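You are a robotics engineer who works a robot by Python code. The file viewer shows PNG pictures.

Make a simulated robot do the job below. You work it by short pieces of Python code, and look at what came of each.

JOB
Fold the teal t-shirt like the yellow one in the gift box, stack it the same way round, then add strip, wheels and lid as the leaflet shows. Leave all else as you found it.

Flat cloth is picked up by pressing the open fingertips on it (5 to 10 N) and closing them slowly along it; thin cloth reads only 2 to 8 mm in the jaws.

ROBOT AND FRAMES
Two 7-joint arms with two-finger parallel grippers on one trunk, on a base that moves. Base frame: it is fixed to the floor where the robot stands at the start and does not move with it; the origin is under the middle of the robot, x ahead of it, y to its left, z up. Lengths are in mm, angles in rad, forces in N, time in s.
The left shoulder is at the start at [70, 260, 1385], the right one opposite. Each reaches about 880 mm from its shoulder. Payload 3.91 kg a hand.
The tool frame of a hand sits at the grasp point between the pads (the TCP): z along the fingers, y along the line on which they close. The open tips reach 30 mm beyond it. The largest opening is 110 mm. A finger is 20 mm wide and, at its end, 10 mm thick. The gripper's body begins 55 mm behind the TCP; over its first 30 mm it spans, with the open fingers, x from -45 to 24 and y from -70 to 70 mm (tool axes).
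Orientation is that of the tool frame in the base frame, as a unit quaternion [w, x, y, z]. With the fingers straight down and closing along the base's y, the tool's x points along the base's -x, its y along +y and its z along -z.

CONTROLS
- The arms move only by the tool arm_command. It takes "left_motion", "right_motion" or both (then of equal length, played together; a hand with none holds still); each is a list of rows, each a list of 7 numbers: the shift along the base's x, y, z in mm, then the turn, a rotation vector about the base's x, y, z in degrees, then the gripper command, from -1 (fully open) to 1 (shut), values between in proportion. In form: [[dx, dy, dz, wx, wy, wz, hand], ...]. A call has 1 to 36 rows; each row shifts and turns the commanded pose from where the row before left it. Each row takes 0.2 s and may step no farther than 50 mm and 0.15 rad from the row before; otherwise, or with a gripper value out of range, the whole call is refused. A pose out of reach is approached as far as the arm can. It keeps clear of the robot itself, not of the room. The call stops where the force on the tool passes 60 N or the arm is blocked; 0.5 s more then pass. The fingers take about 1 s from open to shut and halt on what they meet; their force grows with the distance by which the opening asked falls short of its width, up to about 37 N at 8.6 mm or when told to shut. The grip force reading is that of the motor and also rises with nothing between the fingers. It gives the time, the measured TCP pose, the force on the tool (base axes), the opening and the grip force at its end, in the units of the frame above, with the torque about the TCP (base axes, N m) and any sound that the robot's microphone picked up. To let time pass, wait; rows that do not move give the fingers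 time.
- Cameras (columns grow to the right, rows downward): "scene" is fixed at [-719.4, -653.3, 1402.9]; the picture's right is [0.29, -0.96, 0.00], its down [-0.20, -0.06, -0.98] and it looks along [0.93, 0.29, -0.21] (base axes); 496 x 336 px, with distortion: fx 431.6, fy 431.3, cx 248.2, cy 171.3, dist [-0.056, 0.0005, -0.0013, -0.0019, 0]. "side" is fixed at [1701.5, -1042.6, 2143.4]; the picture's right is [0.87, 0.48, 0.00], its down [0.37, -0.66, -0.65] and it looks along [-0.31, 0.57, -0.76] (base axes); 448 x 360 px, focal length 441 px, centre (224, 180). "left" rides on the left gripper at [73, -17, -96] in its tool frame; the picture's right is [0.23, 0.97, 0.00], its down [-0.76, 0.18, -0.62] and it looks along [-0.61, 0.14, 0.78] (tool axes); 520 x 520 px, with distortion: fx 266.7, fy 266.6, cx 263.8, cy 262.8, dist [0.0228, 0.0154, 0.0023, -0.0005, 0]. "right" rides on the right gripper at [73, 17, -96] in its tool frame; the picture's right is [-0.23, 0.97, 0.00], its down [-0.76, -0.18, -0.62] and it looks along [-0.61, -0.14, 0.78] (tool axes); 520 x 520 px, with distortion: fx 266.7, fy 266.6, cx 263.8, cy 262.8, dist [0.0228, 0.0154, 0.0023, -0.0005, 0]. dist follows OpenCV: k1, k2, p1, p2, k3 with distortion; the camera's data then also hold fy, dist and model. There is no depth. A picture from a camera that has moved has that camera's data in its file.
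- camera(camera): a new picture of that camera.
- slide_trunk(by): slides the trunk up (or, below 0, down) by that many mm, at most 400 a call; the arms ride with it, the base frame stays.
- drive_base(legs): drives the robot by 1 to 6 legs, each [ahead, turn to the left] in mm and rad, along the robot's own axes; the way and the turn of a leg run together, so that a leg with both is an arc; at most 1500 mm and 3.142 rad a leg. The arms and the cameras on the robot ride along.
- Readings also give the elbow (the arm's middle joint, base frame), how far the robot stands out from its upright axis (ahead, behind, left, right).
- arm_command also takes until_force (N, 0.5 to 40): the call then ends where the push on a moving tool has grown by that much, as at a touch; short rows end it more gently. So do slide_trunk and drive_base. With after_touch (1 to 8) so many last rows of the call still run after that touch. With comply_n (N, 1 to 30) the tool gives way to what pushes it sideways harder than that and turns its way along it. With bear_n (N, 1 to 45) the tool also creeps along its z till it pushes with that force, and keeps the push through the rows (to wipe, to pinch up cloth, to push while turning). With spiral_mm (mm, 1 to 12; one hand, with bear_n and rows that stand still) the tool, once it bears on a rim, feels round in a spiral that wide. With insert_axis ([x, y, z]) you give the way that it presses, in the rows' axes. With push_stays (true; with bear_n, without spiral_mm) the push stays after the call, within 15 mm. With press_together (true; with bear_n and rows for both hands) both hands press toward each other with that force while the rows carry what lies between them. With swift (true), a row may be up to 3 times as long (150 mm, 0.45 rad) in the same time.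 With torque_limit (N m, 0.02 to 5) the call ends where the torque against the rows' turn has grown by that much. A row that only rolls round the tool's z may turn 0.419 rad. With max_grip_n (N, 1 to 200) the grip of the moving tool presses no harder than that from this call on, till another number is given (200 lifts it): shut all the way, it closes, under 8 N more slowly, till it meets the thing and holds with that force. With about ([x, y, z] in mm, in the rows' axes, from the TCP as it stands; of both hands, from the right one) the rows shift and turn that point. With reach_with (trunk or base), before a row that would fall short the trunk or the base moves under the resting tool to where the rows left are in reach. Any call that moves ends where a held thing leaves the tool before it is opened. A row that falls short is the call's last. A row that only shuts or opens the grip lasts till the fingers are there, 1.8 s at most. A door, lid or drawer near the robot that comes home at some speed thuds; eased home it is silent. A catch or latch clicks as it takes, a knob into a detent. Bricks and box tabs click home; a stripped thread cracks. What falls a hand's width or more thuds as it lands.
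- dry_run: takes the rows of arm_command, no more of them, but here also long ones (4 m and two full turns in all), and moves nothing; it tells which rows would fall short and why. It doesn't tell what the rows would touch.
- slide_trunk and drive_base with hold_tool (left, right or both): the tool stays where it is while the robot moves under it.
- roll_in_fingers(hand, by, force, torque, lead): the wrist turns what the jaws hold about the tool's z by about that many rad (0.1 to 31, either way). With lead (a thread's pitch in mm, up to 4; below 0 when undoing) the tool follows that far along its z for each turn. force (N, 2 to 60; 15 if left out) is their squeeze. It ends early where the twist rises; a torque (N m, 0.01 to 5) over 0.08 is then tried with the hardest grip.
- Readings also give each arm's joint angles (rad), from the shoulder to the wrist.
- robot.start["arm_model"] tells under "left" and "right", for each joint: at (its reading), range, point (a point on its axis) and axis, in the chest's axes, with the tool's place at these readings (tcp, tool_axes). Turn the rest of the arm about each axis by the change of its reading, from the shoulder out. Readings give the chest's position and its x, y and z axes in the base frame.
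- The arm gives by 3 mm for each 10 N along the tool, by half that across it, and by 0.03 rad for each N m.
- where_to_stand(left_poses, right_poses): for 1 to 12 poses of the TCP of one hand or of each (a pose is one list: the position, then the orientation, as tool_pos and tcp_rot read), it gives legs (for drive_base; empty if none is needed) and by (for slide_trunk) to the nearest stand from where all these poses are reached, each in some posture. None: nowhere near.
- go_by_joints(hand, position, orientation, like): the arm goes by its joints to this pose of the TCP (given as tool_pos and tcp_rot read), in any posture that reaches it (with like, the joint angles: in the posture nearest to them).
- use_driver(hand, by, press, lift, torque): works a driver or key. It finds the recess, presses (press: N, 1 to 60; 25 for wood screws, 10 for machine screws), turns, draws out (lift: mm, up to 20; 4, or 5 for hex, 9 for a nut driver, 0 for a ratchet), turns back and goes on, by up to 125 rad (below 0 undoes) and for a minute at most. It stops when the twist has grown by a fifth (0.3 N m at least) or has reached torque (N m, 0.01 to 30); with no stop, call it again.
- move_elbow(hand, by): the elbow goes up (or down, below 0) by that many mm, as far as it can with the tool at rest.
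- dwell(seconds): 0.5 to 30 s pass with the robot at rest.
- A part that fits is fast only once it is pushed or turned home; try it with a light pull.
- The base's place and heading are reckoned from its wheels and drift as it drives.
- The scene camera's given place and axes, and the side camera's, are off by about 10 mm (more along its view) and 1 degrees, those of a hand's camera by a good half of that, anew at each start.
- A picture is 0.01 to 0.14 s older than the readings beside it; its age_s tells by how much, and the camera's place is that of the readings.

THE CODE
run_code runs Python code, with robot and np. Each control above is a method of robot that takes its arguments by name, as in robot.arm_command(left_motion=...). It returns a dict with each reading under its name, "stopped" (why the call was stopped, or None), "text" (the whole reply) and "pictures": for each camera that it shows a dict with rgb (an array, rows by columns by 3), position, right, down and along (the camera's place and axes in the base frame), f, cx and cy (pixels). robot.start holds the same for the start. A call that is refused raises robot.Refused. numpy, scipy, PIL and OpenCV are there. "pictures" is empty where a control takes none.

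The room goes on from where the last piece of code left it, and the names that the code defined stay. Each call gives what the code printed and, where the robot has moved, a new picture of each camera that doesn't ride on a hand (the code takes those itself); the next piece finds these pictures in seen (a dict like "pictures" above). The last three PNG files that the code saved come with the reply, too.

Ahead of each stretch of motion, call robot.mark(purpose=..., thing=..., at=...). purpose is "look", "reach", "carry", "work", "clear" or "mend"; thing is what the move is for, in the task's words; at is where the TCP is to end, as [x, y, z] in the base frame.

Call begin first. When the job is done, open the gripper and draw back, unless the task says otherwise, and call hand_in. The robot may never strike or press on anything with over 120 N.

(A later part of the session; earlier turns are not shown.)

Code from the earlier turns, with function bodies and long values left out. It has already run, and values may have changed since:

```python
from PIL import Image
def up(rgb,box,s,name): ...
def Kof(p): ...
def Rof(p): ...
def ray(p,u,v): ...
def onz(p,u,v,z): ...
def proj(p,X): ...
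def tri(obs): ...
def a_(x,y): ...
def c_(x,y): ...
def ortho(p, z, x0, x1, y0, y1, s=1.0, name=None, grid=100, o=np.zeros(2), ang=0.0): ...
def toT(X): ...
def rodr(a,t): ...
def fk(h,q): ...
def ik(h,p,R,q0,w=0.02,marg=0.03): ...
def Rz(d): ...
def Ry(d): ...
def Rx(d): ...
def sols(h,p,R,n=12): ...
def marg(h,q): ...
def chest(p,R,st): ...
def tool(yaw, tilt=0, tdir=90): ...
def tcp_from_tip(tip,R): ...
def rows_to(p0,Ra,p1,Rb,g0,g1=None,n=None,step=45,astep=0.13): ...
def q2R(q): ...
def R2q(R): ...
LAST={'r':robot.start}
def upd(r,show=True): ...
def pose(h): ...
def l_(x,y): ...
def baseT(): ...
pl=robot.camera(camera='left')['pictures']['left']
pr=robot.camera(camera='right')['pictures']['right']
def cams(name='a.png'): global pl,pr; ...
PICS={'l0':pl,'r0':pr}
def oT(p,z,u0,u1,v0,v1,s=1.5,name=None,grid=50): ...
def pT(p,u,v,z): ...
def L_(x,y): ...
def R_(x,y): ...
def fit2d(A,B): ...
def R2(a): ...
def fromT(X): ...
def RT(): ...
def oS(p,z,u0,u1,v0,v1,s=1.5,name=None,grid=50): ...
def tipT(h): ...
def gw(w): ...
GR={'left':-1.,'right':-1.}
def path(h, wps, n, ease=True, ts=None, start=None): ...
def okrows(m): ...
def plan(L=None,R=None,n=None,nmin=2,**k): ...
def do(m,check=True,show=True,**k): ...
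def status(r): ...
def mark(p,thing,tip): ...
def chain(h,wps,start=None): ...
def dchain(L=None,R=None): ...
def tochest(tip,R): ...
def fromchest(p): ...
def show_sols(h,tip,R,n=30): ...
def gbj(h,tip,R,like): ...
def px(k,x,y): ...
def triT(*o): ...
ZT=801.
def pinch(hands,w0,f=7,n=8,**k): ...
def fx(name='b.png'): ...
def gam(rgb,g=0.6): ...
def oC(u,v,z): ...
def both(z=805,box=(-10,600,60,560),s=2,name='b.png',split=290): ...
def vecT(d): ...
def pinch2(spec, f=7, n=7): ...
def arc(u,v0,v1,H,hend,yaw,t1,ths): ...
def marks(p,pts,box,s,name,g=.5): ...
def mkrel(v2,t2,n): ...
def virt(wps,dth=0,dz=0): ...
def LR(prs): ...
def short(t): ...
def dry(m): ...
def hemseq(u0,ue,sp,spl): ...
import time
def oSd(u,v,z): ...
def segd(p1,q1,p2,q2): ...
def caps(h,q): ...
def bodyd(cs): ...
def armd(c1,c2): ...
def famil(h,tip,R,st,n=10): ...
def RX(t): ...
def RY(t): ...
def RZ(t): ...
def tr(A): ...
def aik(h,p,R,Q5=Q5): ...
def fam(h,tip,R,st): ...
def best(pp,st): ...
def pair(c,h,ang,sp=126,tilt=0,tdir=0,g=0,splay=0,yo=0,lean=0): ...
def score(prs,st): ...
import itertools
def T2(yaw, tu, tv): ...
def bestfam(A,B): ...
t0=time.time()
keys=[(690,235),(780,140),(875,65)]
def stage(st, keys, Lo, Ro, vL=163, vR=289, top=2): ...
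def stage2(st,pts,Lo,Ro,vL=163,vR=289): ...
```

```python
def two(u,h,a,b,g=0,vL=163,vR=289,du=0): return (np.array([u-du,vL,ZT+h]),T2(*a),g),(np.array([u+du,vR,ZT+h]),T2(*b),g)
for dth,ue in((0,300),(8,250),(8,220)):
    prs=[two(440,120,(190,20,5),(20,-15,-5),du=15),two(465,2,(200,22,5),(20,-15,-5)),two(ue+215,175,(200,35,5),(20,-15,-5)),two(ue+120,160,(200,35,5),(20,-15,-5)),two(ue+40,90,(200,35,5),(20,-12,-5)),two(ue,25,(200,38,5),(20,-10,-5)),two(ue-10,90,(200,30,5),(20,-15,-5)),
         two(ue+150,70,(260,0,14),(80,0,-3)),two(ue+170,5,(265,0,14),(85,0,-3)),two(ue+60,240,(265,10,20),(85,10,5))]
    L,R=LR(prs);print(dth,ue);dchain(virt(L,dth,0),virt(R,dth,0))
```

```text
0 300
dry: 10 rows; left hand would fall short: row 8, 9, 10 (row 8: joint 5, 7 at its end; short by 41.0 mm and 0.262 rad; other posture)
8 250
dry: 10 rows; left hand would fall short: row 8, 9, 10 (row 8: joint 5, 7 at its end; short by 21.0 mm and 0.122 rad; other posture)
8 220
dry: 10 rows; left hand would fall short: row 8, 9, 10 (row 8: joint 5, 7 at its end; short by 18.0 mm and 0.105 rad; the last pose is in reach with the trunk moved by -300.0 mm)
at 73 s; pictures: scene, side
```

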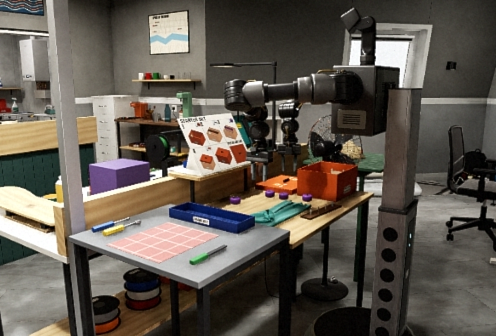

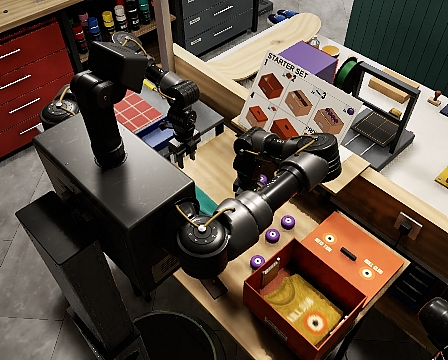

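```python
_fam=fam
def fam(h,tip,R,st):
    Q,C,rad,mg=_fam(h,tip,R,st)
    if len(Q)==0: return Q,C,rad,mg
    ok=Q[:,2]<-0.7
    return Q[ok],C[ok],rad,mg[ok]
for u in (270,350,430,470):
  for yl in (270,255,240):
    rr=[]
    for hd in (93,102,110,118,126,134):
      for back in (0,80):
        for zc in (1150,1230,1310,1383):
            st=(430-back*np.cos(np.radians(93)),-167-back,hd,zc)
            c=stage2(st,[(u,5)],list(itertools.product((yl,),(0,-8),(5,15))),list(itertools.product((yl-180,),(0,-8),(0,5,-5))))[0]
            rr.append((c[0],hd,back,zc,c[1],c[2]))
    rr.sort(reverse=True);print(u,yl,rr[0],[x for x in rr if x[2]==0][0])
```

```text
270 270 (0.27, 118, 0, 1383, (270, 0, 15), (90, 0, 5)) (0.27, 118, 0, 1383, (270, 0, 15), (90, 0, 5))
270 255 (0.27, 118, 0, 1383, (255, 0, 15), (75, 0, 5)) (0.27, 118, 0, 1383, (255, 0, 15), (75, 0, 5))
270 240 (0.27, 118, 0, 1383, (240, 0, 15), (60, 0, 5)) (0.27, 118, 0, 1383, (240, 0, 15), (60, 0, 5))
350 270 (0.3, 102, 0, 1383, (270, 0, 15), (90, -8, 5)) (0.3, 102, 0, 1383, (270, 0, 15), (90, -8, 5))
350 255 (0.3, 102, 0, 1383, (255, 0, 15), (75, -8, 5)) (0.3, 102, 0, 1383, (255, 0, 15), (75, -8, 5))
350 240 (0.3, 102, 0, 1383, (240, 0, 15), (60, -8, 5)) (0.3, 102, 0, 1383, (240, 0, 15), (60, -8, 5))
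430 270 (0.29, 93, 0, 1383, (270, 0, 15), (90, -8, 5)) (0.29, 93, 0, 1383, (270, 0, 15), (90, -8, 5))
430 255 (0.29, 93, 0, 1383, (255, 0, 15), (75, -8, 5)) (0.29, 93, 0, 1383, (255, 0, 15), (75, -8, 5))
430 240 (0.29, 93, 0, 1383, (240, 0, 15), (60, -8, 5)) (0.29, 93, 0, 1383, (240, 0, 15), (60, -8, 5))
470 270 (0.13, 93, 0, 1383, (270, 0, 15), (90, 0, 5)) (0.13, 93, 0, 1383, (270, 0, 15), (90, 0, 5))
470 255 (0.13, 93, 0, 1383, (255, 0, 15), (75, 0, 5)) (0.13, 93, 0, 1383, (255, 0, 15), (75, 0, 5))
470 240 (0.13, 93, 0, 1383, (240, 0, 15), (60, 0, 5)) (0.13, 93, 0, 1383, (240, 0, 15), (60, 0, 5))
at 73 s; pictures: none, as the robot has not moved
```

```python
for st,u in(((430,-167,93,1383),430),((430,-167,102,1383),350),((430,-167,118,1383),270)):
  for yl in (270,240):
    Q,C,rad,mg=fam('left',[u,163,ZT+5],T2(yl,0,15),st);print(st,u,yl)
    for q,m_ in list(zip(Q,mg))[::2]: print('   ',q.round(2),round(m_,2))
```

```text
(430, -167, 93, 1383) 430 270
    [ 0.26 -0.02 -0.93  1.56 -1.44 -1.58  2.32] 0.03
    [ 0.24 -0.   -0.93  1.6  -1.28 -1.58  2.16] 0.09
    [ 0.22  0.02 -0.95  1.63 -1.12 -1.58  2.02] 0.14
    [ 0.21  0.04 -0.97  1.65 -0.96 -1.58  1.88] 0.18
    [ 0.2   0.06 -1.    1.67 -0.8  -1.58  1.75] 0.22
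    [ 0.2   0.08 -1.04  1.69 -0.64 -1.58  1.63] 0.24
    [ 0.2   0.09 -1.08  1.7  -0.48 -1.58  1.51] 0.26
    [ 0.2   0.11 -1.12  1.71 -0.32 -1.58  1.39] 0.27
    [ 0.21  0.11 -1.16  1.72 -0.16 -1.58  1.27] 0.28
    [ 0.21  0.12 -1.21  1.72  0.   -1.58  1.16] 0.29
    [ 0.22  0.12 -1.25  1.72  0.16 -1.58  1.04] 0.29
    [ 0.23  0.11 -1.3   1.71  0.32 -1.58  0.93] 0.28
    [ 0.24  0.11 -1.34  1.7   0.48 -1.58  0.81] 0.27
    [ 0.25  0.1  -1.38  1.69  0.64 -1.58  0.69] 0.25
    [ 0.25  0.08 -1.41  1.67  0.8  -1.58  0.56] 0.23
    [ 0.26  0.06 -1.45  1.65  0.96 -1.58  0.44] 0.19
    [ 0.27  0.04 -1.47  1.63  1.12 -1.58  0.3 ] 0.14
    [ 0.27  0.01 -1.49  1.6   1.28 -1.58  0.16] 0.08
    [ 0.27 -0.02 -1.49  1.56  1.44 -1.58  0.  ] 0.02
    [ 1.05 -0.17 -2.13  1.61 -1.2  -0.78 -2.91] -0.08
    [ 1.18 -0.29 -2.34  1.64 -1.04 -0.66 -2.77] -0.21
    [-0.14 -0.39 -0.75  1.56  1.44 -1.03 -0.83] -0.52
(430, -167, 93, 1383) 430 240
    [ 0.26 -0.02 -0.93  1.56 -1.44 -1.58  1.79] 0.03
    [ 0.24 -0.   -0.93  1.6  -1.28 -1.58  1.64] 0.09
    [ 0.22  0.02 -0.95  1.63 -1.12 -1.58  1.49] 0.14
    [ 0.21  0.04 -0.97  1.65 -0.96 -1.58  1.36] 0.18
    [ 0.2   0.06 -1.    1.67 -0.8  -1.58  1.23] 0.22
    [ 0.2   0.08 -1.04  1.69 -0.64 -1.58  1.11] 0.24
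    [ 0.2   0.09 -1.08  1.7  -0.48 -1.58  0.99] 0.26
    [ 0.2   0.11 -1.12  1.71 -0.32 -1.58  0.87] 0.27
    [ 0.21  0.11 -1.16  1.72 -0.16 -1.58  0.75] 0.28
    [ 0.21  0.12 -1.21  1.72  0.   -1.58  0.63] 0.29
    [ 0.22  0.12 -1.25  1.72  0.16 -1.58  0.52] 0.29
    [ 0.23  0.11 -1.3   1.71  0.32 -1.58  0.4 ] 0.28
    [ 0.24  0.11 -1.34  1.7   0.48 -1.58  0.28] 0.27
    [ 0.25  0.1  -1.38  1.69  0.64 -1.58  0.16] 0.25
    [ 0.25  0.08 -1.41  1.67  0.8  -1.58  0.04] 0.23
    [ 0.26  0.06 -1.45  1.65  0.96 -1.58 -0.09] 0.19
    [ 0.27  0.04 -1.47  1.63  1.12 -1.58 -0.22] 0.14
    [ 0.27  0.01 -1.49  1.6   1.28 -1.58 -0.37] 0.08
    [ 0.27 -0.02 -1.49  1.56  1.44 -1.58 -0.52] 0.02
    [ 0.89 -0.08 -1.88  1.58 -1.36 -0.94  2.7 ] 0.02
    [ 1.05 -0.17 -2.13  1.61 -1.2  -0.78  2.85] -0.08
    [ 1.18 -0.29 -2.34  1.64 -1.04 -0.66  2.99] -0.21
(430, -167, 102, 1383) 350 270
    [ 0.28  0.07 -0.93  1.64 -1.44 -1.48  2.17] 0.03
    [ 0.23  0.08 -0.88  1.67 -1.28 -1.51  1.96] 0.19
    [ 0.2   0.09 -0.88  1.69 -1.12 -1.52  1.8 ] 0.27
    [ 0.18  0.11 -0.89  1.72 -0.96 -1.52  1.65] 0.29
    [ 0.16  0.12 -0.91  1.73 -0.8  -1.52  1.51] 0.31
    [ 0.15  0.14 -0.93  1.75 -0.64 -1.53  1.38] 0.32
    [ 0.14  0.15 -0.97  1.76 -0.48 -1.53  1.25] 0.34
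    [ 0.14  0.16 -1.    1.77 -0.32 -1.53  1.13] 0.35
    [ 0.14  0.16 -1.04  1.77 -0.16 -1.53  1.  ] 0.35
    [ 0.14  0.17 -1.08  1.77  0.   -1.53  0.88] 0.36
    [ 0.14  0.17 -1.12  1.77  0.16 -1.53  0.76] 0.35
    [ 0.15  0.16 -1.16  1.77  0.32 -1.53  0.64] 0.35
    [ 0.15  0.15 -1.19  1.76  0.48 -1.53  0.51] 0.33
    [ 0.16  0.14 -1.23  1.75  0.64 -1.53  0.39] 0.32
    [ 0.16  0.12 -1.26  1.73  0.8  -1.52  0.25] 0.29
    [ 0.17  0.1  -1.28  1.72  0.96 -1.52  0.11] 0.26
    [ 0.17  0.07 -1.29  1.69  1.12 -1.52 -0.03] 0.22
    [ 0.16  0.04 -1.29  1.67  1.28 -1.51 -0.2 ] 0.15
    [ 0.14 -0.01 -1.25  1.64  1.44 -1.48 -0.4 ] 0.03
    [ 0.78  0.08 -1.68  1.65 -1.36 -1.05  2.85] 0.11
    [ 1.25 -0.23 -2.43  1.73 -0.88 -0.68 -2.96] -0.12
    [-0.11 -0.29 -0.75  1.64  1.44 -1.15 -0.97] -0.48
(430, -167, 102, 1383) 350 240
    [ 0.28  0.07 -0.93  1.64 -1.44 -1.48  1.64] 0.03
    [ 0.23  0.08 -0.88  1.67 -1.28 -1.51  1.44] 0.19
    [ 0.2   0.09 -0.88  1.69 -1.12 -1.52  1.27] 0.27
    [ 0.18  0.11 -0.89  1.72 -0.96 -1.52  1.13] 0.29
    [ 0.16  0.12 -0.91  1.73 -0.8  -1.52  0.99] 0.31
    [ 0.15  0.14 -0.93  1.75 -0.64 -1.53  0.85] 0.32
    [ 0.14  0.15 -0.97  1.76 -0.48 -1.53  0.73] 0.34
    [ 0.14  0.16 -1.    1.77 -0.32 -1.53  0.6 ] 0.35
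    [ 0.14  0.16 -1.04  1.77 -0.16 -1.53  0.48] 0.35
    [ 0.14  0.17 -1.08  1.77  0.   -1.53  0.36] 0.36
    [ 0.14  0.17 -1.12  1.77  0.16 -1.53  0.24] 0.35
    [ 0.15  0.16 -1.16  1.77  0.32 -1.53  0.11] 0.35
    [ 0.15  0.15 -1.19  1.76  0.48 -1.53 -0.01] 0.33
    [ 0.16  0.14 -1.23  1.75  0.64 -1.53 -0.14] 0.32
    [ 0.16  0.12 -1.26  1.73  0.8  -1.52 -0.27] 0.29
    [ 0.17  0.1  -1.28  1.72  0.96 -1.52 -0.41] 0.26
    [ 0.17  0.07 -1.29  1.69  1.12 -1.52 -0.56] 0.22
    [ 0.16  0.04 -1.29  1.67  1.28 -1.51 -0.72] 0.15
    [ 0.14 -0.01 -1.25  1.64  1.44 -1.48 -0.93] 0.03
    [ 0.78  0.08 -1.68  1.65 -1.36 -1.05  2.32] 0.11
    [ 0.97  0.01 -1.97  1.68 -1.2  -0.9   2.5 ] 0.14
    [ 1.13 -0.1  -2.22  1.71 -1.04 -0.78  2.66] 0.02
    [ 1.25 -0.23 -2.43  1.73 -0.88 -0.68  2.8 ] -0.12
    [-0.11 -0.29 -0.75  1.64  1.44 -1.15 -1.5 ] -0.48
(430, -167, 118, 1383) 270 270
    [ 0.36  0.08 -0.98  1.59 -1.2  -1.33  1.71] 0.25
    [ 0.26  0.07 -0.87  1.61 -1.04 -1.4   1.44] 0.24
    [ 0.21  0.07 -0.84  1.64 -0.88 -1.43  1.25] 0.24
    [ 0.17  0.06 -0.83  1.66 -0.72 -1.45  1.08] 0.24
    [ 0.14  0.07 -0.83  1.67 -0.56 -1.46  0.92] 0.24
    [ 0.12  0.07 -0.85  1.68 -0.4  -1.46  0.77] 0.24
    [ 0.11  0.06 -0.87  1.69 -0.24 -1.47  0.63] 0.23
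    [ 0.1   0.06 -0.89  1.69 -0.08 -1.47  0.49] 0.22
    [ 0.09  0.05 -0.91  1.69  0.08 -1.47  0.35] 0.21
    [ 0.08  0.04 -0.94  1.69  0.24 -1.47  0.21] 0.18
    [ 0.07  0.03 -0.96  1.68  0.4  -1.46  0.07] 0.15
    [ 0.07  0.01 -0.97  1.67  0.56 -1.46 -0.08] 0.1
    [ 0.06 -0.02 -0.98  1.66  0.72 -1.45 -0.23] 0.05
    [ 0.06 -0.06 -0.97  1.64  0.88 -1.43 -0.4 ] -0.02
    [ 0.04 -0.11 -0.94  1.61  1.04 -1.4  -0.6 ] -0.12
    [-0.   -0.2  -0.85  1.59  1.2  -1.33 -0.86] -0.3
    [ 0.88  0.08 -1.76  1.6  -1.12 -0.91  2.43] 0.23
    [ 1.08 -0.02 -2.08  1.63 -0.96 -0.75  2.65] 0.12
    [ 1.23 -0.15 -2.33  1.65 -0.8  -0.64  2.83] -0.02
    [ 1.33 -0.29 -2.54  1.66 -0.64 -0.56  2.99] -0.17
(430, -167, 118, 1383) 270 240
    [ 0.36  0.08 -0.98  1.59 -1.2  -1.33  1.19] 0.25
    [ 0.26  0.07 -0.87  1.61 -1.04 -1.4   0.92] 0.24
    [ 0.21  0.07 -0.84  1.64 -0.88 -1.43  0.72] 0.24
    [ 0.17  0.06 -0.83  1.66 -0.72 -1.45  0.55] 0.24
    [ 0.14  0.07 -0.83  1.67 -0.56 -1.46  0.4 ] 0.24
    [ 0.12  0.07 -0.85  1.68 -0.4  -1.46  0.25] 0.24
    [ 0.11  0.06 -0.87  1.69 -0.24 -1.47  0.11] 0.23
    [ 0.1   0.06 -0.89  1.69 -0.08 -1.47 -0.03] 0.22
    [ 0.09  0.05 -0.91  1.69  0.08 -1.47 -0.17] 0.21
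    [ 0.08  0.04 -0.94  1.69  0.24 -1.47 -0.31] 0.18
    [ 0.07  0.03 -0.96  1.68  0.4  -1.46 -0.45] 0.15
    [ 0.07  0.01 -0.97  1.67  0.56 -1.46 -0.6 ] 0.1
    [ 0.06 -0.02 -0.98  1.66  0.72 -1.45 -0.75] 0.05
    [ 0.06 -0.06 -0.97  1.64  0.88 -1.43 -0.92] -0.02
    [ 0.04 -0.11 -0.94  1.61  1.04 -1.4  -1.12] -0.12
    [-0.   -0.2  -0.85  1.59  1.2  -1.33 -1.39] -0.3
    [ 0.88  0.08 -1.76  1.6  -1.12 -0.91  1.91] 0.23
    [ 1.08 -0.02 -2.08  1.63 -0.96 -0.75  2.12] 0.12
    [ 1.23 -0.15 -2.33  1.65 -0.8  -0.64  2.3 ] -0.02
    [ 1.33 -0.29 -2.54  1.66 -0.64 -0.56  2.47] -0.17
at 73 s; pictures: none, as the robot has not moved
```

```python
def pr2(c,h,ang,tilt=0,sl=0,sr=0,yl=0,yr=0,sp=126,g=0):
    # tilt about the pair's axis (fingers toward ang+90); sl, sr: each hand's top leans outward; yl, yr: twist of each hand
    d=np.array([np.cos(np.radians(ang)),np.sin(np.radians(ang)),0]);c=np.array([c[0],c[1],ZT+h]);T=Rz(ang+90)@Ry(-tilt)@Rz(-ang-90)
    return (c-d*sp/2,T@tool(ang+180+yl,sl,ang),g),(c+d*sp/2,T@tool(ang+yr,sr,ang+180),g)
def vv(prs,dth,dz):
    L,R=LR(prs);return virt(L,dth,dz),virt(R,dth,dz)
def dparts(parts):
    L=[];R=[]
    for prs,dth,dz in parts:
        a,b=vv(prs,dth,dz);L+=a;R+=b
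    return dchain(L,R)
def rotc(c,d): b=baseT()[:2];return b+R2(np.radians(d))@(np.array(c,float)-b)
for hd,ue in((103,220),(110,180),(116,140)):
    d=hd-92.8;d2=50-92.8;uf=ue+172
    A=[two(440,120,(190,20,5),(20,-15,-5),du=15),two(465,2,(200,22,5),(20,-15,-5)),two(ue+215,175,(200,35,5),(20,-15,-5))]
    B=[two(ue+120,160,(200,35,5),(20,-15,-5)),two(ue,25,(200,38,5),(20,-10,-5)),two(ue-10,90,(200,30,5),(20,-15,-5)),
       pr2((uf,226),70,90,0,18,0,-25,-10),pr2((uf,226),5,90,6,16,0,-15,-10),pr2((uf-60,240),130,85,6,18,0,-15,-10),pr2((uf-90,270),250,65,15,15,3,-10,-5),pr2(rotc((690,205),hd-50),390,0,35,8,8),pr2(rotc((690,205),hd-50),390,-90+hd-50,30,5,10,20,20)]
    Cc=[pr2((780,205),140,-90,20,3,8,20,20),pr2((875,205),62,-90,15,3,8,20,20)]
    print(hd,ue);dparts([(A,0 if hd>105 else d,0),(B,d,0),(Cc,d2,-145)])
```

```text
103 220
dry: 14 rows; left hand would fall short: row 9, 10, 11 (row 9: joint 5, 7 at its end; short by 107.0 mm and 0.07 rad; other posture) | right hand would fall short: row 12 (row 12: the arm would meet the robot's body; short by 5.0 mm and 0.052 rad; other posture)
110 180
dry: 14 rows; left hand would fall short: row 9 (row 9: joint 5, 7 at its end; short by 24.0 mm and 0.017 rad; other posture) | right hand would fall short: row 12 (row 12: the arm would meet the robot's body; short by 8.0 mm and 0.07 rad; other posture)
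116 140
dry: 14 rows; right hand would fall short: row 12 (row 12: the arm would meet the robot's body; short by 5.0 mm and 0.035 rad; other posture)
at 73 s; pictures: scene, side
```

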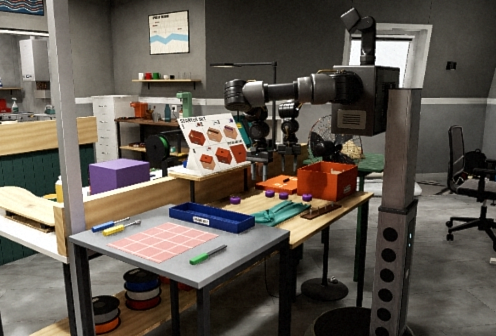

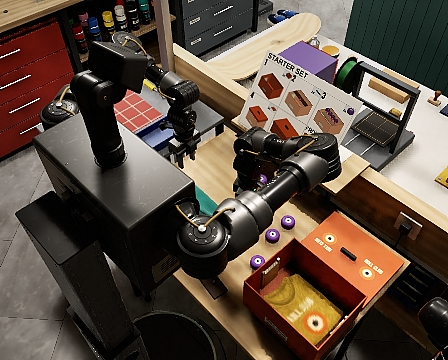

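```python
g0=gw(37)
mark('reach','teal t-shirt: hem corners',[465,165,ZT])
m=plan(L=[([360,190,ZT+130],T2(190,17,4),g0),([455,165,ZT+45],T2(192,22,5),g0)],R=[([475,285,ZT+120],T2(15,-12,-4),g0),([473,291,ZT+45],T2(10,-15,-5),g0)],n=11,ts=[0,1.6,2.6])
r=do(m);cams();PICS['l9']=pl;PICS['r9']=pr
p=dict(pl);p['rgb']=gam(pl['rgb'],.7);A=oT(p,807,380,540,110,340,4);p=dict(pr);p['rgb']=gam(pr['rgb'],.6);B=oT(p,807,380,540,110,340,4);Image.fromarray(np.hstack([A,B])).save('b.png')
```

```text
dry: 11 rows; every row is in reach
t 76.1 stopped: None base [ 430.1 -167.2   92.8] chest z 1383.0
  left tip [455.4 165.5 845.5] F_T [-0.  -0.2 -0.5] w 38.0 g 0.0 q [ 1.01  0.18 -1.89  1.82 -0.81 -0.68  1.53]
  right tip [473.7 291.5 845. ] F_T [ 0.  -0.4  0. ] w 36.1 g 0.1 q [ 1.25  0.26 -2.01  1.5  -0.8  -0.1   1.05]
at 76 s; pictures: scene, side, a.png, b.png
```

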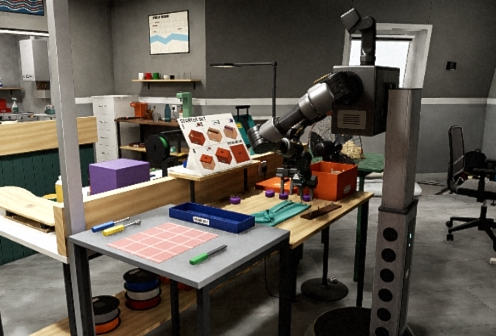

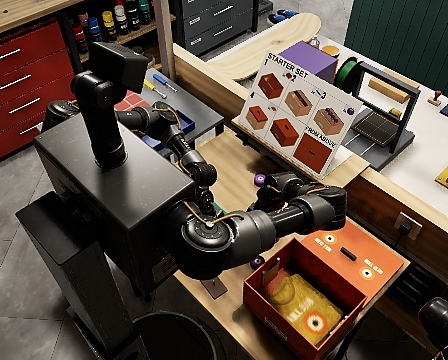

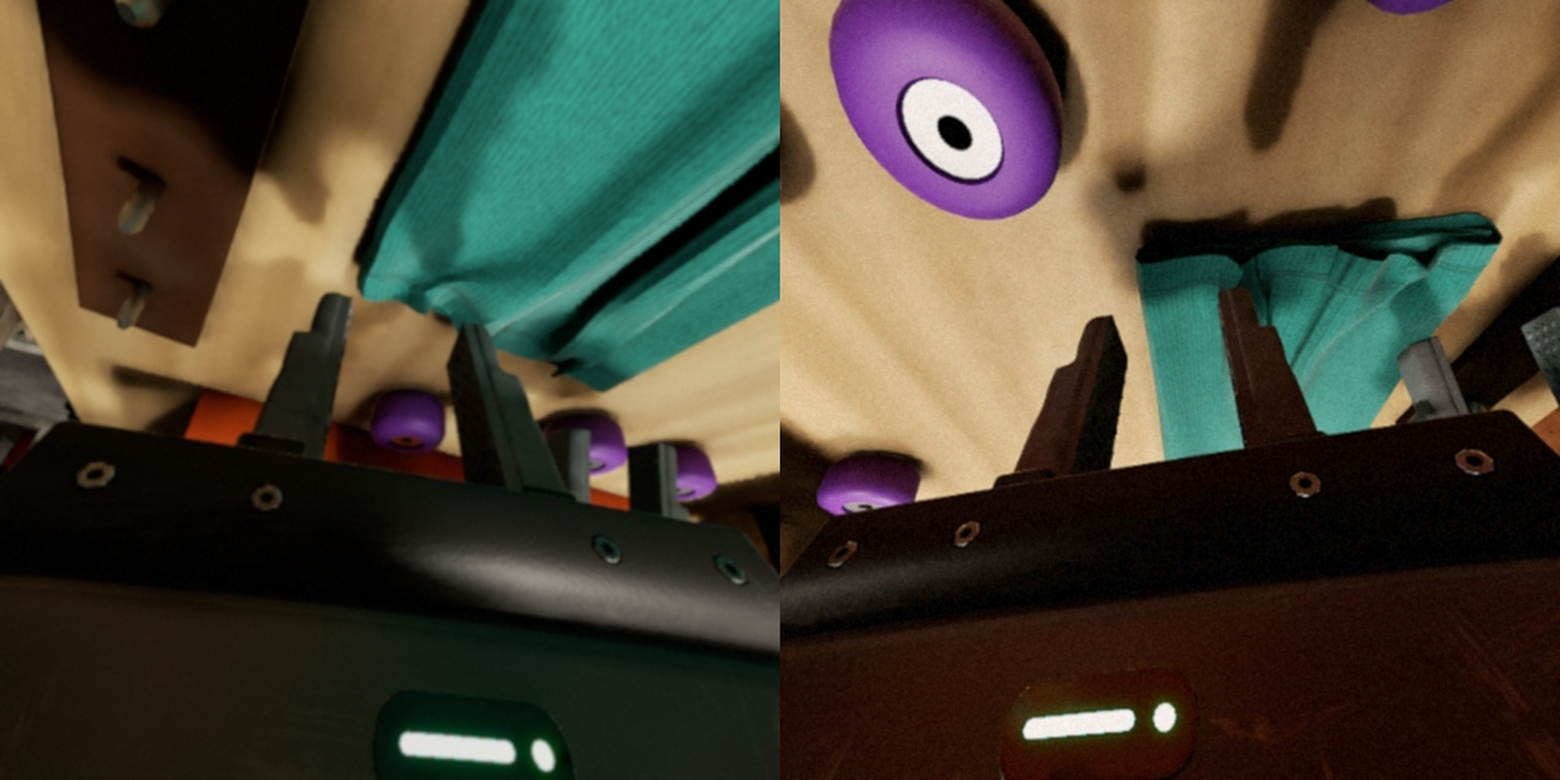

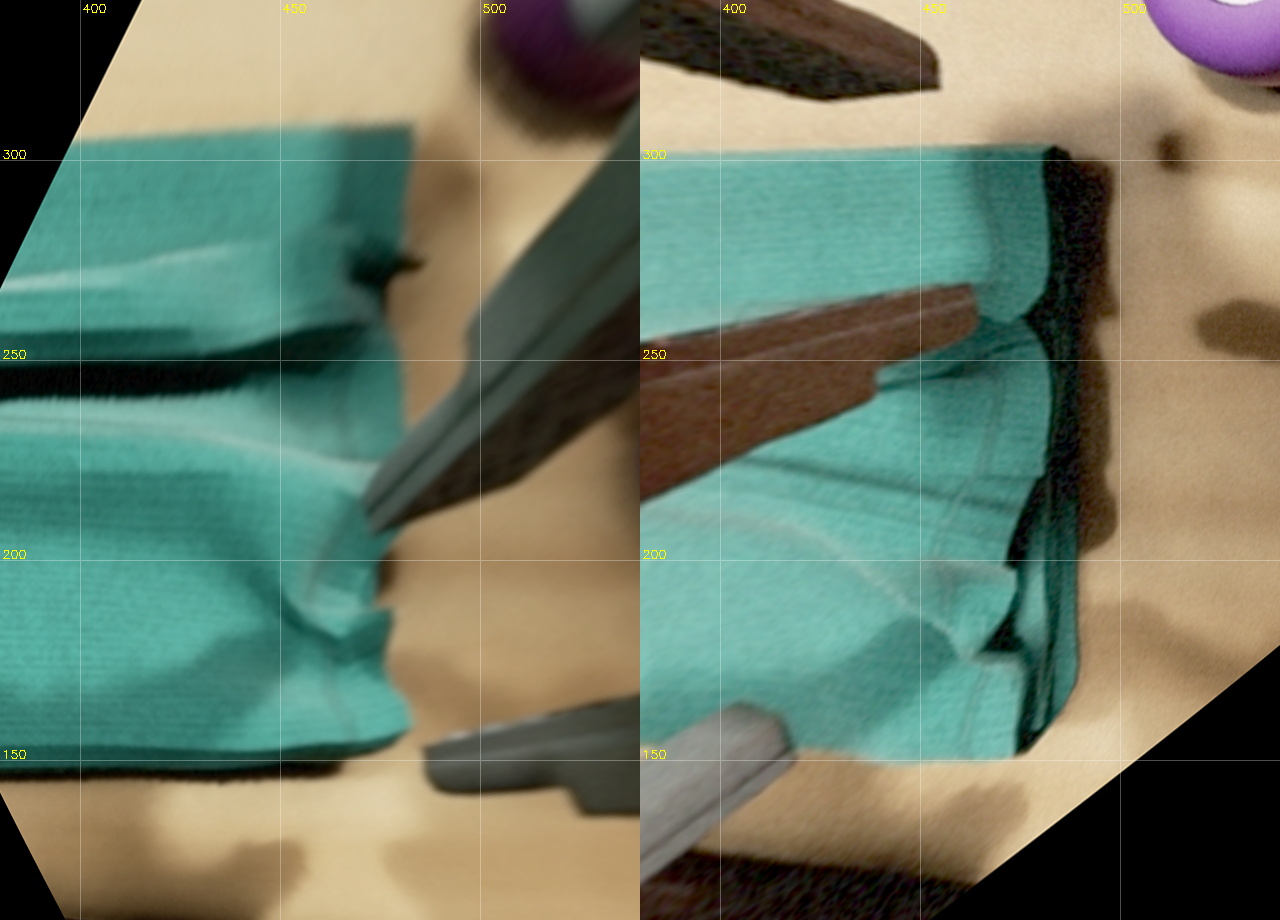

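```python
m=plan(L=[([467,164.5,ZT+10],T2(192,22,5),g0)],R=[([464,290.5,ZT+9],T2(10,-15,-5),g0)],n=4)
r=do(m);cams('b.png')
mark('work','teal t-shirt: pinch the hem corners',[467,165,ZT])
r=pinch2({'left':(37,[0,0,0]),'right':(37,[0,0,0])},f=7,n=7);cams()
```

```text
dry: 4 rows; every row is in reach
t 77.4 stopped: None base [ 430.1 -167.2   92.8] chest z 1383.0
  left tip [466.8 164.1 811.3] F_T [ 0.  -0.3 -0.6] w 38.0 g 0.0 q [ 0.95  0.15 -1.93  1.7  -0.69 -0.66  1.4 ]
  right tip [464.1 290.6 810.2] F_T [ 0.1 -0.2  0.7] w 36.1 g 0.0 q [ 1.19  0.21 -2.03  1.39 -0.76 -0.11  1.  ]
t 84.9 stopped: None base [ 430.  -167.2   92.8] chest z 1383.1
  left tip [469.4 166.  807.2] F_T [-0.8  2.2  7.1] w 6.5 g 6.5 q [ 0.94  0.15 -1.93  1.68 -0.66 -0.66  1.37]
  right tip [461.1 288.  805.8] F_T [ 0.6 -3.1  7.3] w 6.3 g 5.0 q [ 1.18  0.2  -2.03  1.36 -0.76 -0.1   0.98]
   ['left_mean force: [-0.15, 1.96, 6.4]', 'right_mean force: [-0.27, -2.68, 6.63]']
at 85 s; pictures: scene, side, b.png, a.png
```

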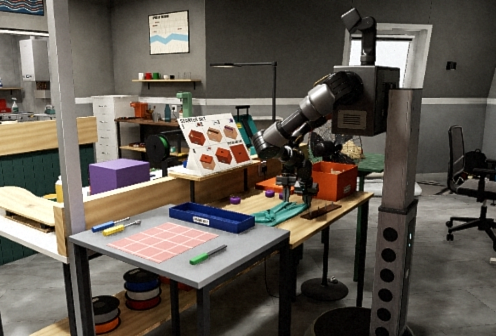

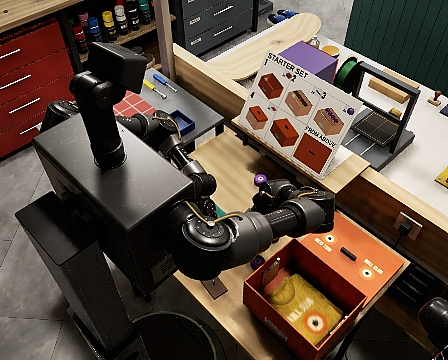

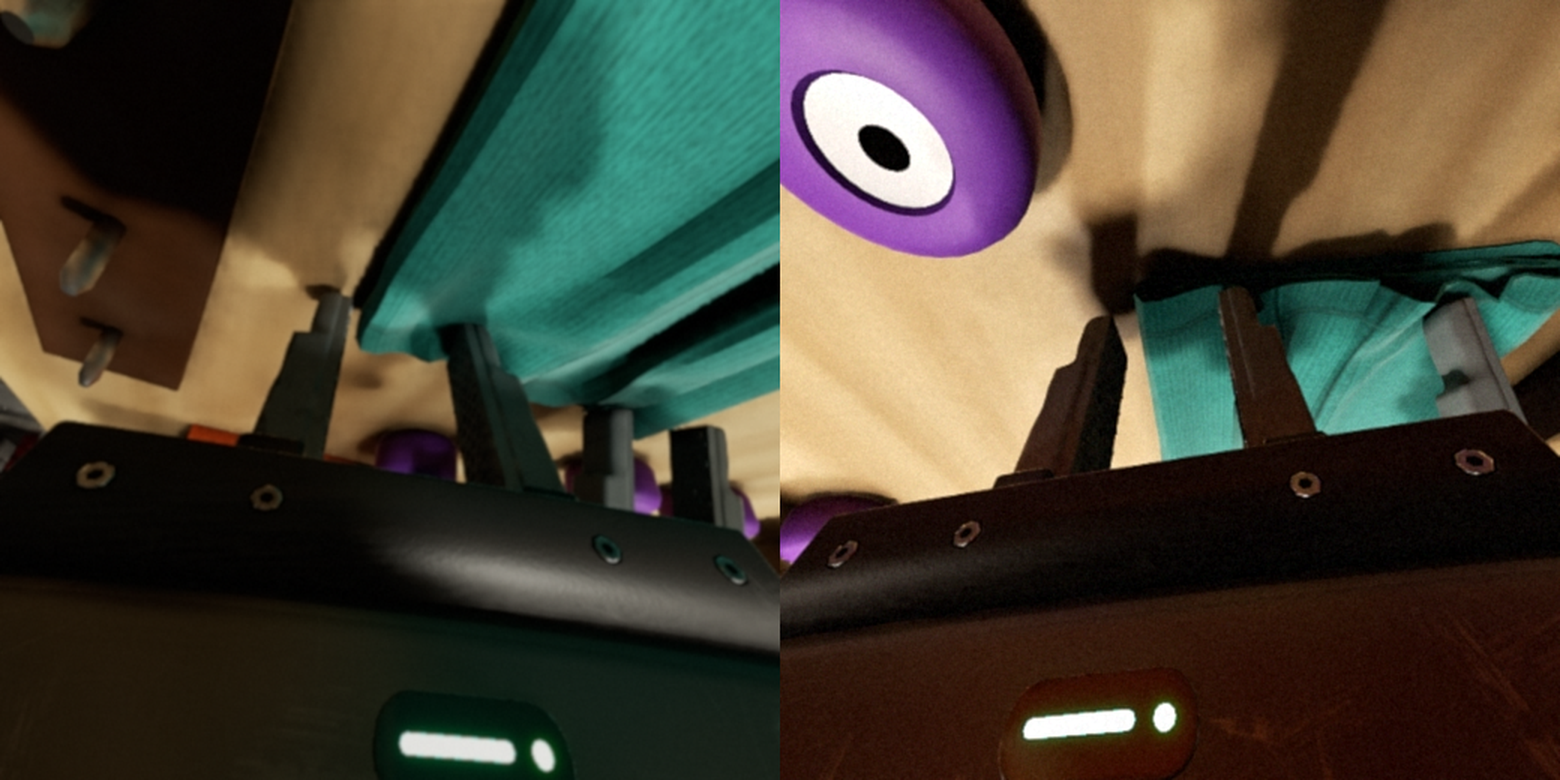

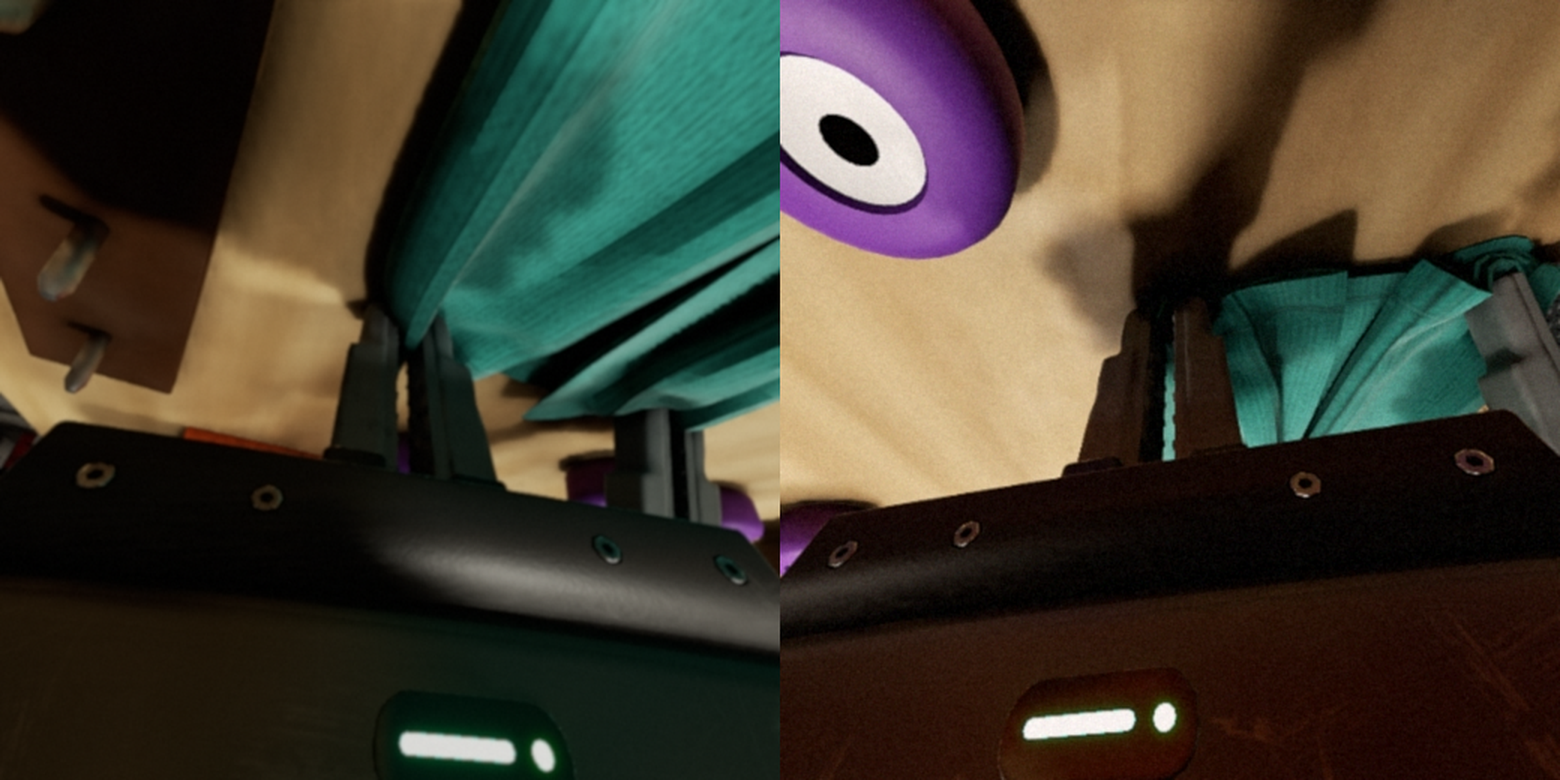

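```python
r=do({h+'_motion':[[0,0,0,0,0,0,1]]*2 for h in GR},check=False)
def hp(u,h,tl,tr_,yl=195,yr=14): return (np.array([u+3,166,ZT+h]),T2(yl,tl,5),1),(np.array([u-3,288,ZT+h]),T2(yr,tr_,-5),1)
L,R=LR([hp(464,40,24,-15,192,10),hp(452,110,30,-15),hp(420,165,35,-15),hp(350,180,35,-15,200,20)])
mark('work','teal t-shirt: fold the hem up to the collar',[140,166,ZT+25])
if min(LAST['r']['left_grip_force'],LAST['r']['right_grip_force'])>20:
    r=do(plan(L=L,R=R,n=13));cams();fx()
```

```text
t 85.4 stopped: None base [ 430.  -167.2   92.8] chest z 1383.1
  left tip [469.4 166.  807.2] F_T [-0.7  2.   7.1] w 6.5 g 5.8 q [ 0.94  0.15 -1.93  1.68 -0.66 -0.66  1.37]
  right tip [461.1 288.  805.8] F_T [ 0.7 -3.1  7.5] w 6.3 g 4.2 q [ 1.18  0.2  -2.03  1.36 -0.76 -0.1   0.98]
   ['left_mean force: [-0.1, 2.2, 7.13]', 'right_mean force: [-0.33, -3.16, 7.35]']
at 85 s; pictures: scene, side
```

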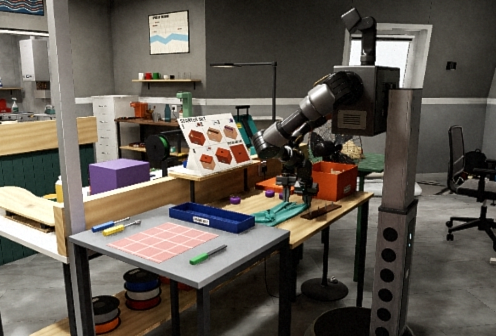

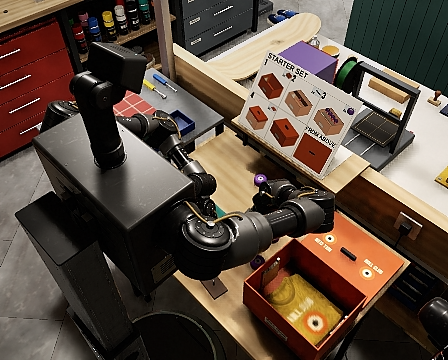

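```python
r=do({h+'_motion':[[0,0,0,0,0,0,0.86],[0,0,0,0,0,0,1],[0,0,0,0,0,0,1]] for h in GR},check=False)
cams()
```

```text
t 87.9 stopped: None base [ 430.  -167.2   92.8] chest z 1383.1
  left tip [469.4 167.4 808.4] F_T [0.1 0.  0.6] w 4.0 g 28.0 q [ 0.94  0.15 -1.93  1.68 -0.67 -0.66  1.38]
  right tip [460.9 287.9 807. ] F_T [ 0.5 -0.4  2.5] w 3.4 g 37.3 q [ 1.18  0.2  -2.02  1.37 -0.76 -0.1   0.98]
   ['left_mean force: [-0.02, -0.02, 0.56]', 'right_mean force: [-0.02, -0.43, 1.59]']
at 88 s; pictures: scene, side, a.png
```

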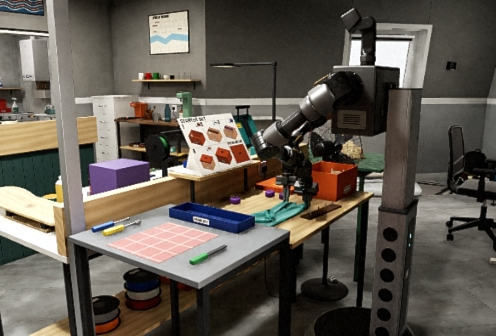

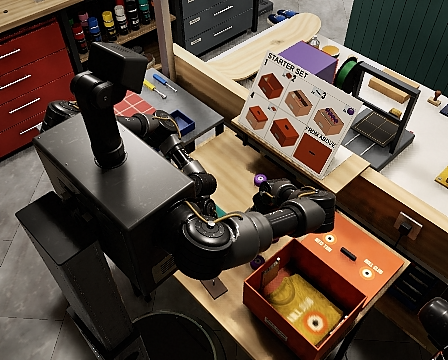

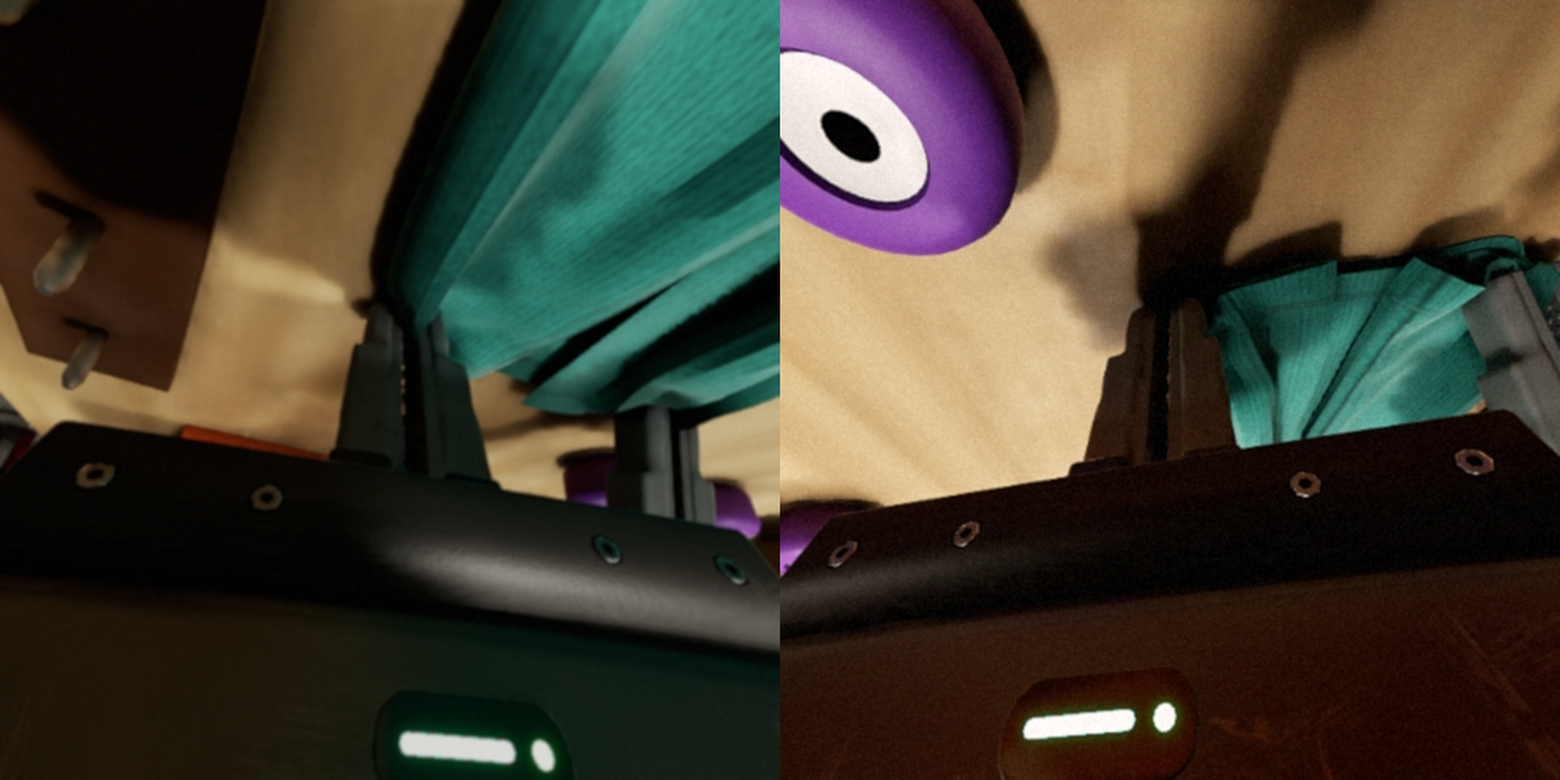

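```python
def hp(u,h,tl,tr_,yl=195,yr=14): return (np.array([u+3,167,ZT+h]),T2(yl,tl,5),1),(np.array([u-3,288,ZT+h]),T2(yr,tr_,-5),1)
L,R=LR([hp(464,40,24,-15,192,10),hp(452,110,30,-15),hp(420,165,35,-15),hp(350,180,35,-15,200,20)])
mark('work','teal t-shirt: fold the hem up to the collar',[140,166,ZT+25])
r=do(plan(L=L,R=R,n=13));cams();fx();
```

```text
dry: 13 rows; every row is in reach
t 91.0 stopped: None base [ 430.  -167.2   92.8] chest z 1382.9
  left tip [353.9 164.7 976.5] F_T [ 0.6  0.9 -0.8] w 4.0 g 28.5 q [ 1.15  0.66 -1.77  2.29 -0.74 -0.52  1.58]
  right tip [347.4 289.6 976.3] F_T [ 0.4 -1.4  0.2] w 3.4 g 36.5 q [ 1.47  0.01 -1.88  1.54 -1.   -0.    1.21]
at 91 s; pictures: scene, side, a.png, b.png
```

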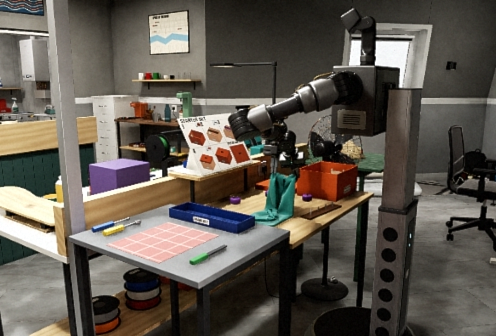

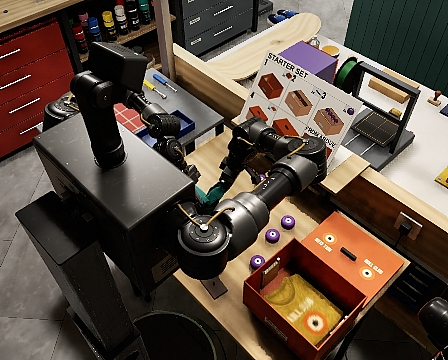

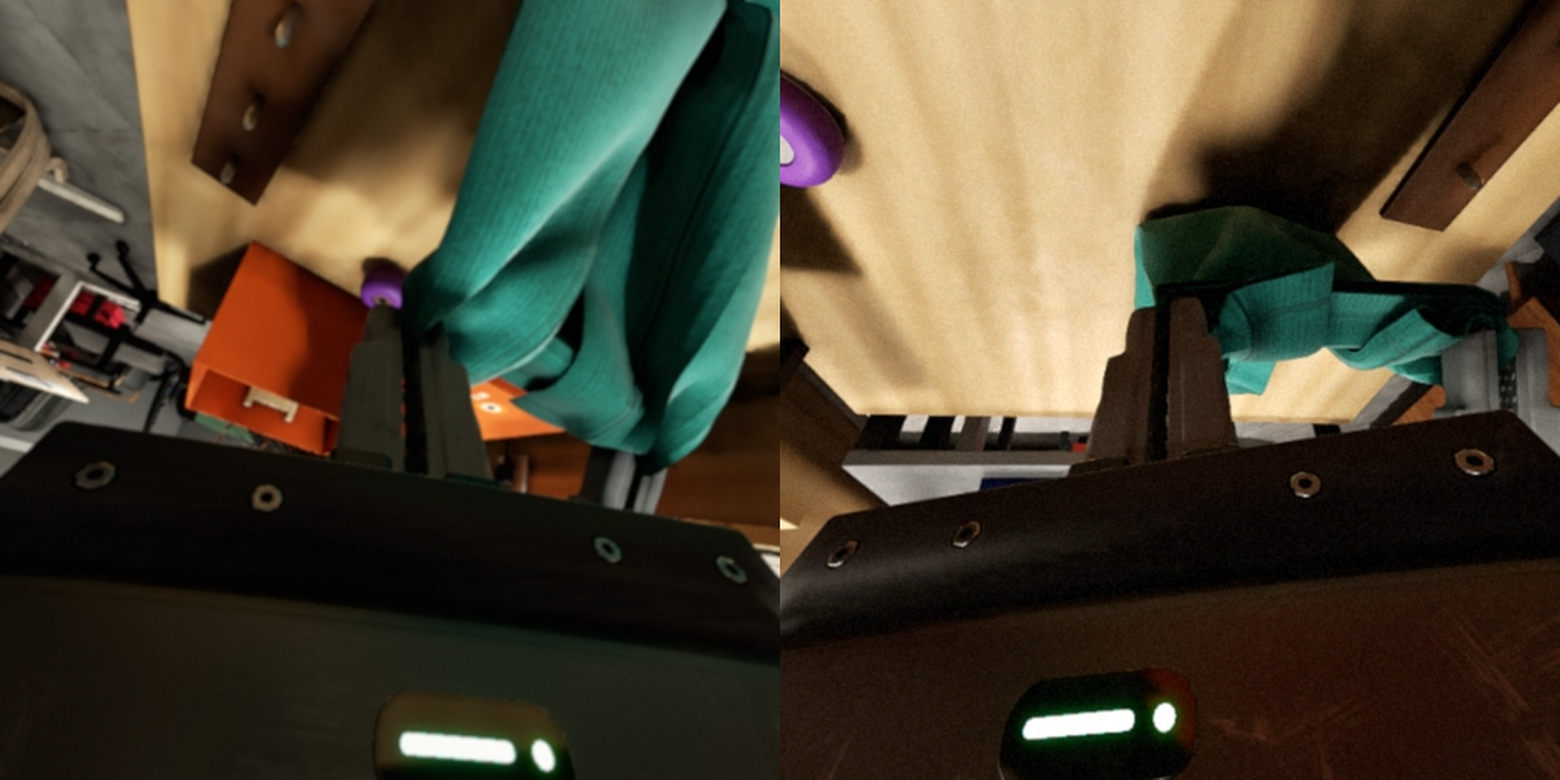

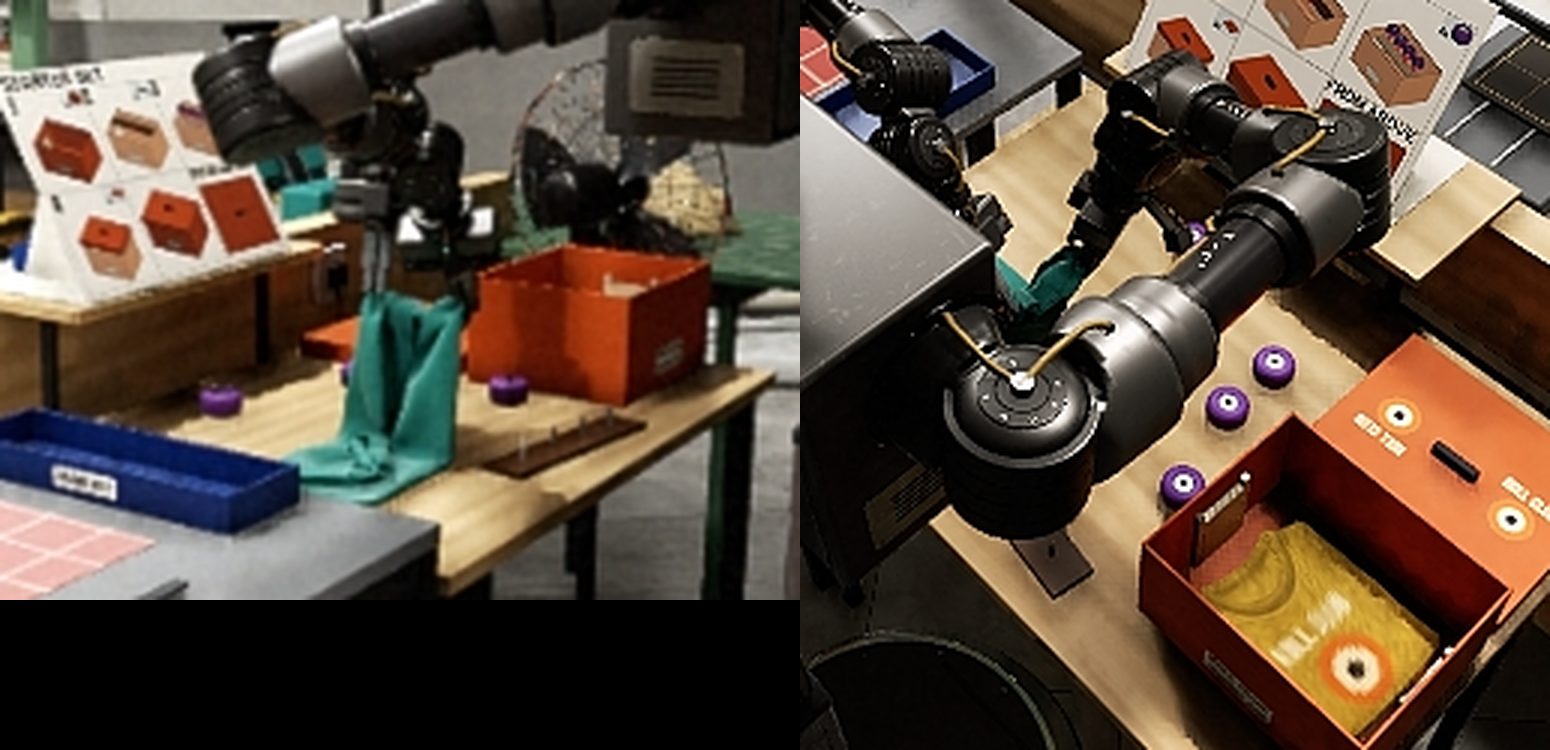

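```python
PICS['l10']=pl;PICS['r10']=pr
p=dict(pr);p['rgb']=gam(pr['rgb'],.6);oT(p,806,0,420,100,380,3,'a.png')
up(gam(pr['rgb'],.55),(220,120,520,300),4.5,'b.png')
sc=seen['scene']
print([oC(180+x/4,100+y/4,789) for x,y in [(380,500),(452,462),(340,450)]])
```

```text
[array([127., 159., 789.]), array([284., 159., 789.]), array([250., 289., 789.])]
at 91 s; pictures: a.png, b.png
```

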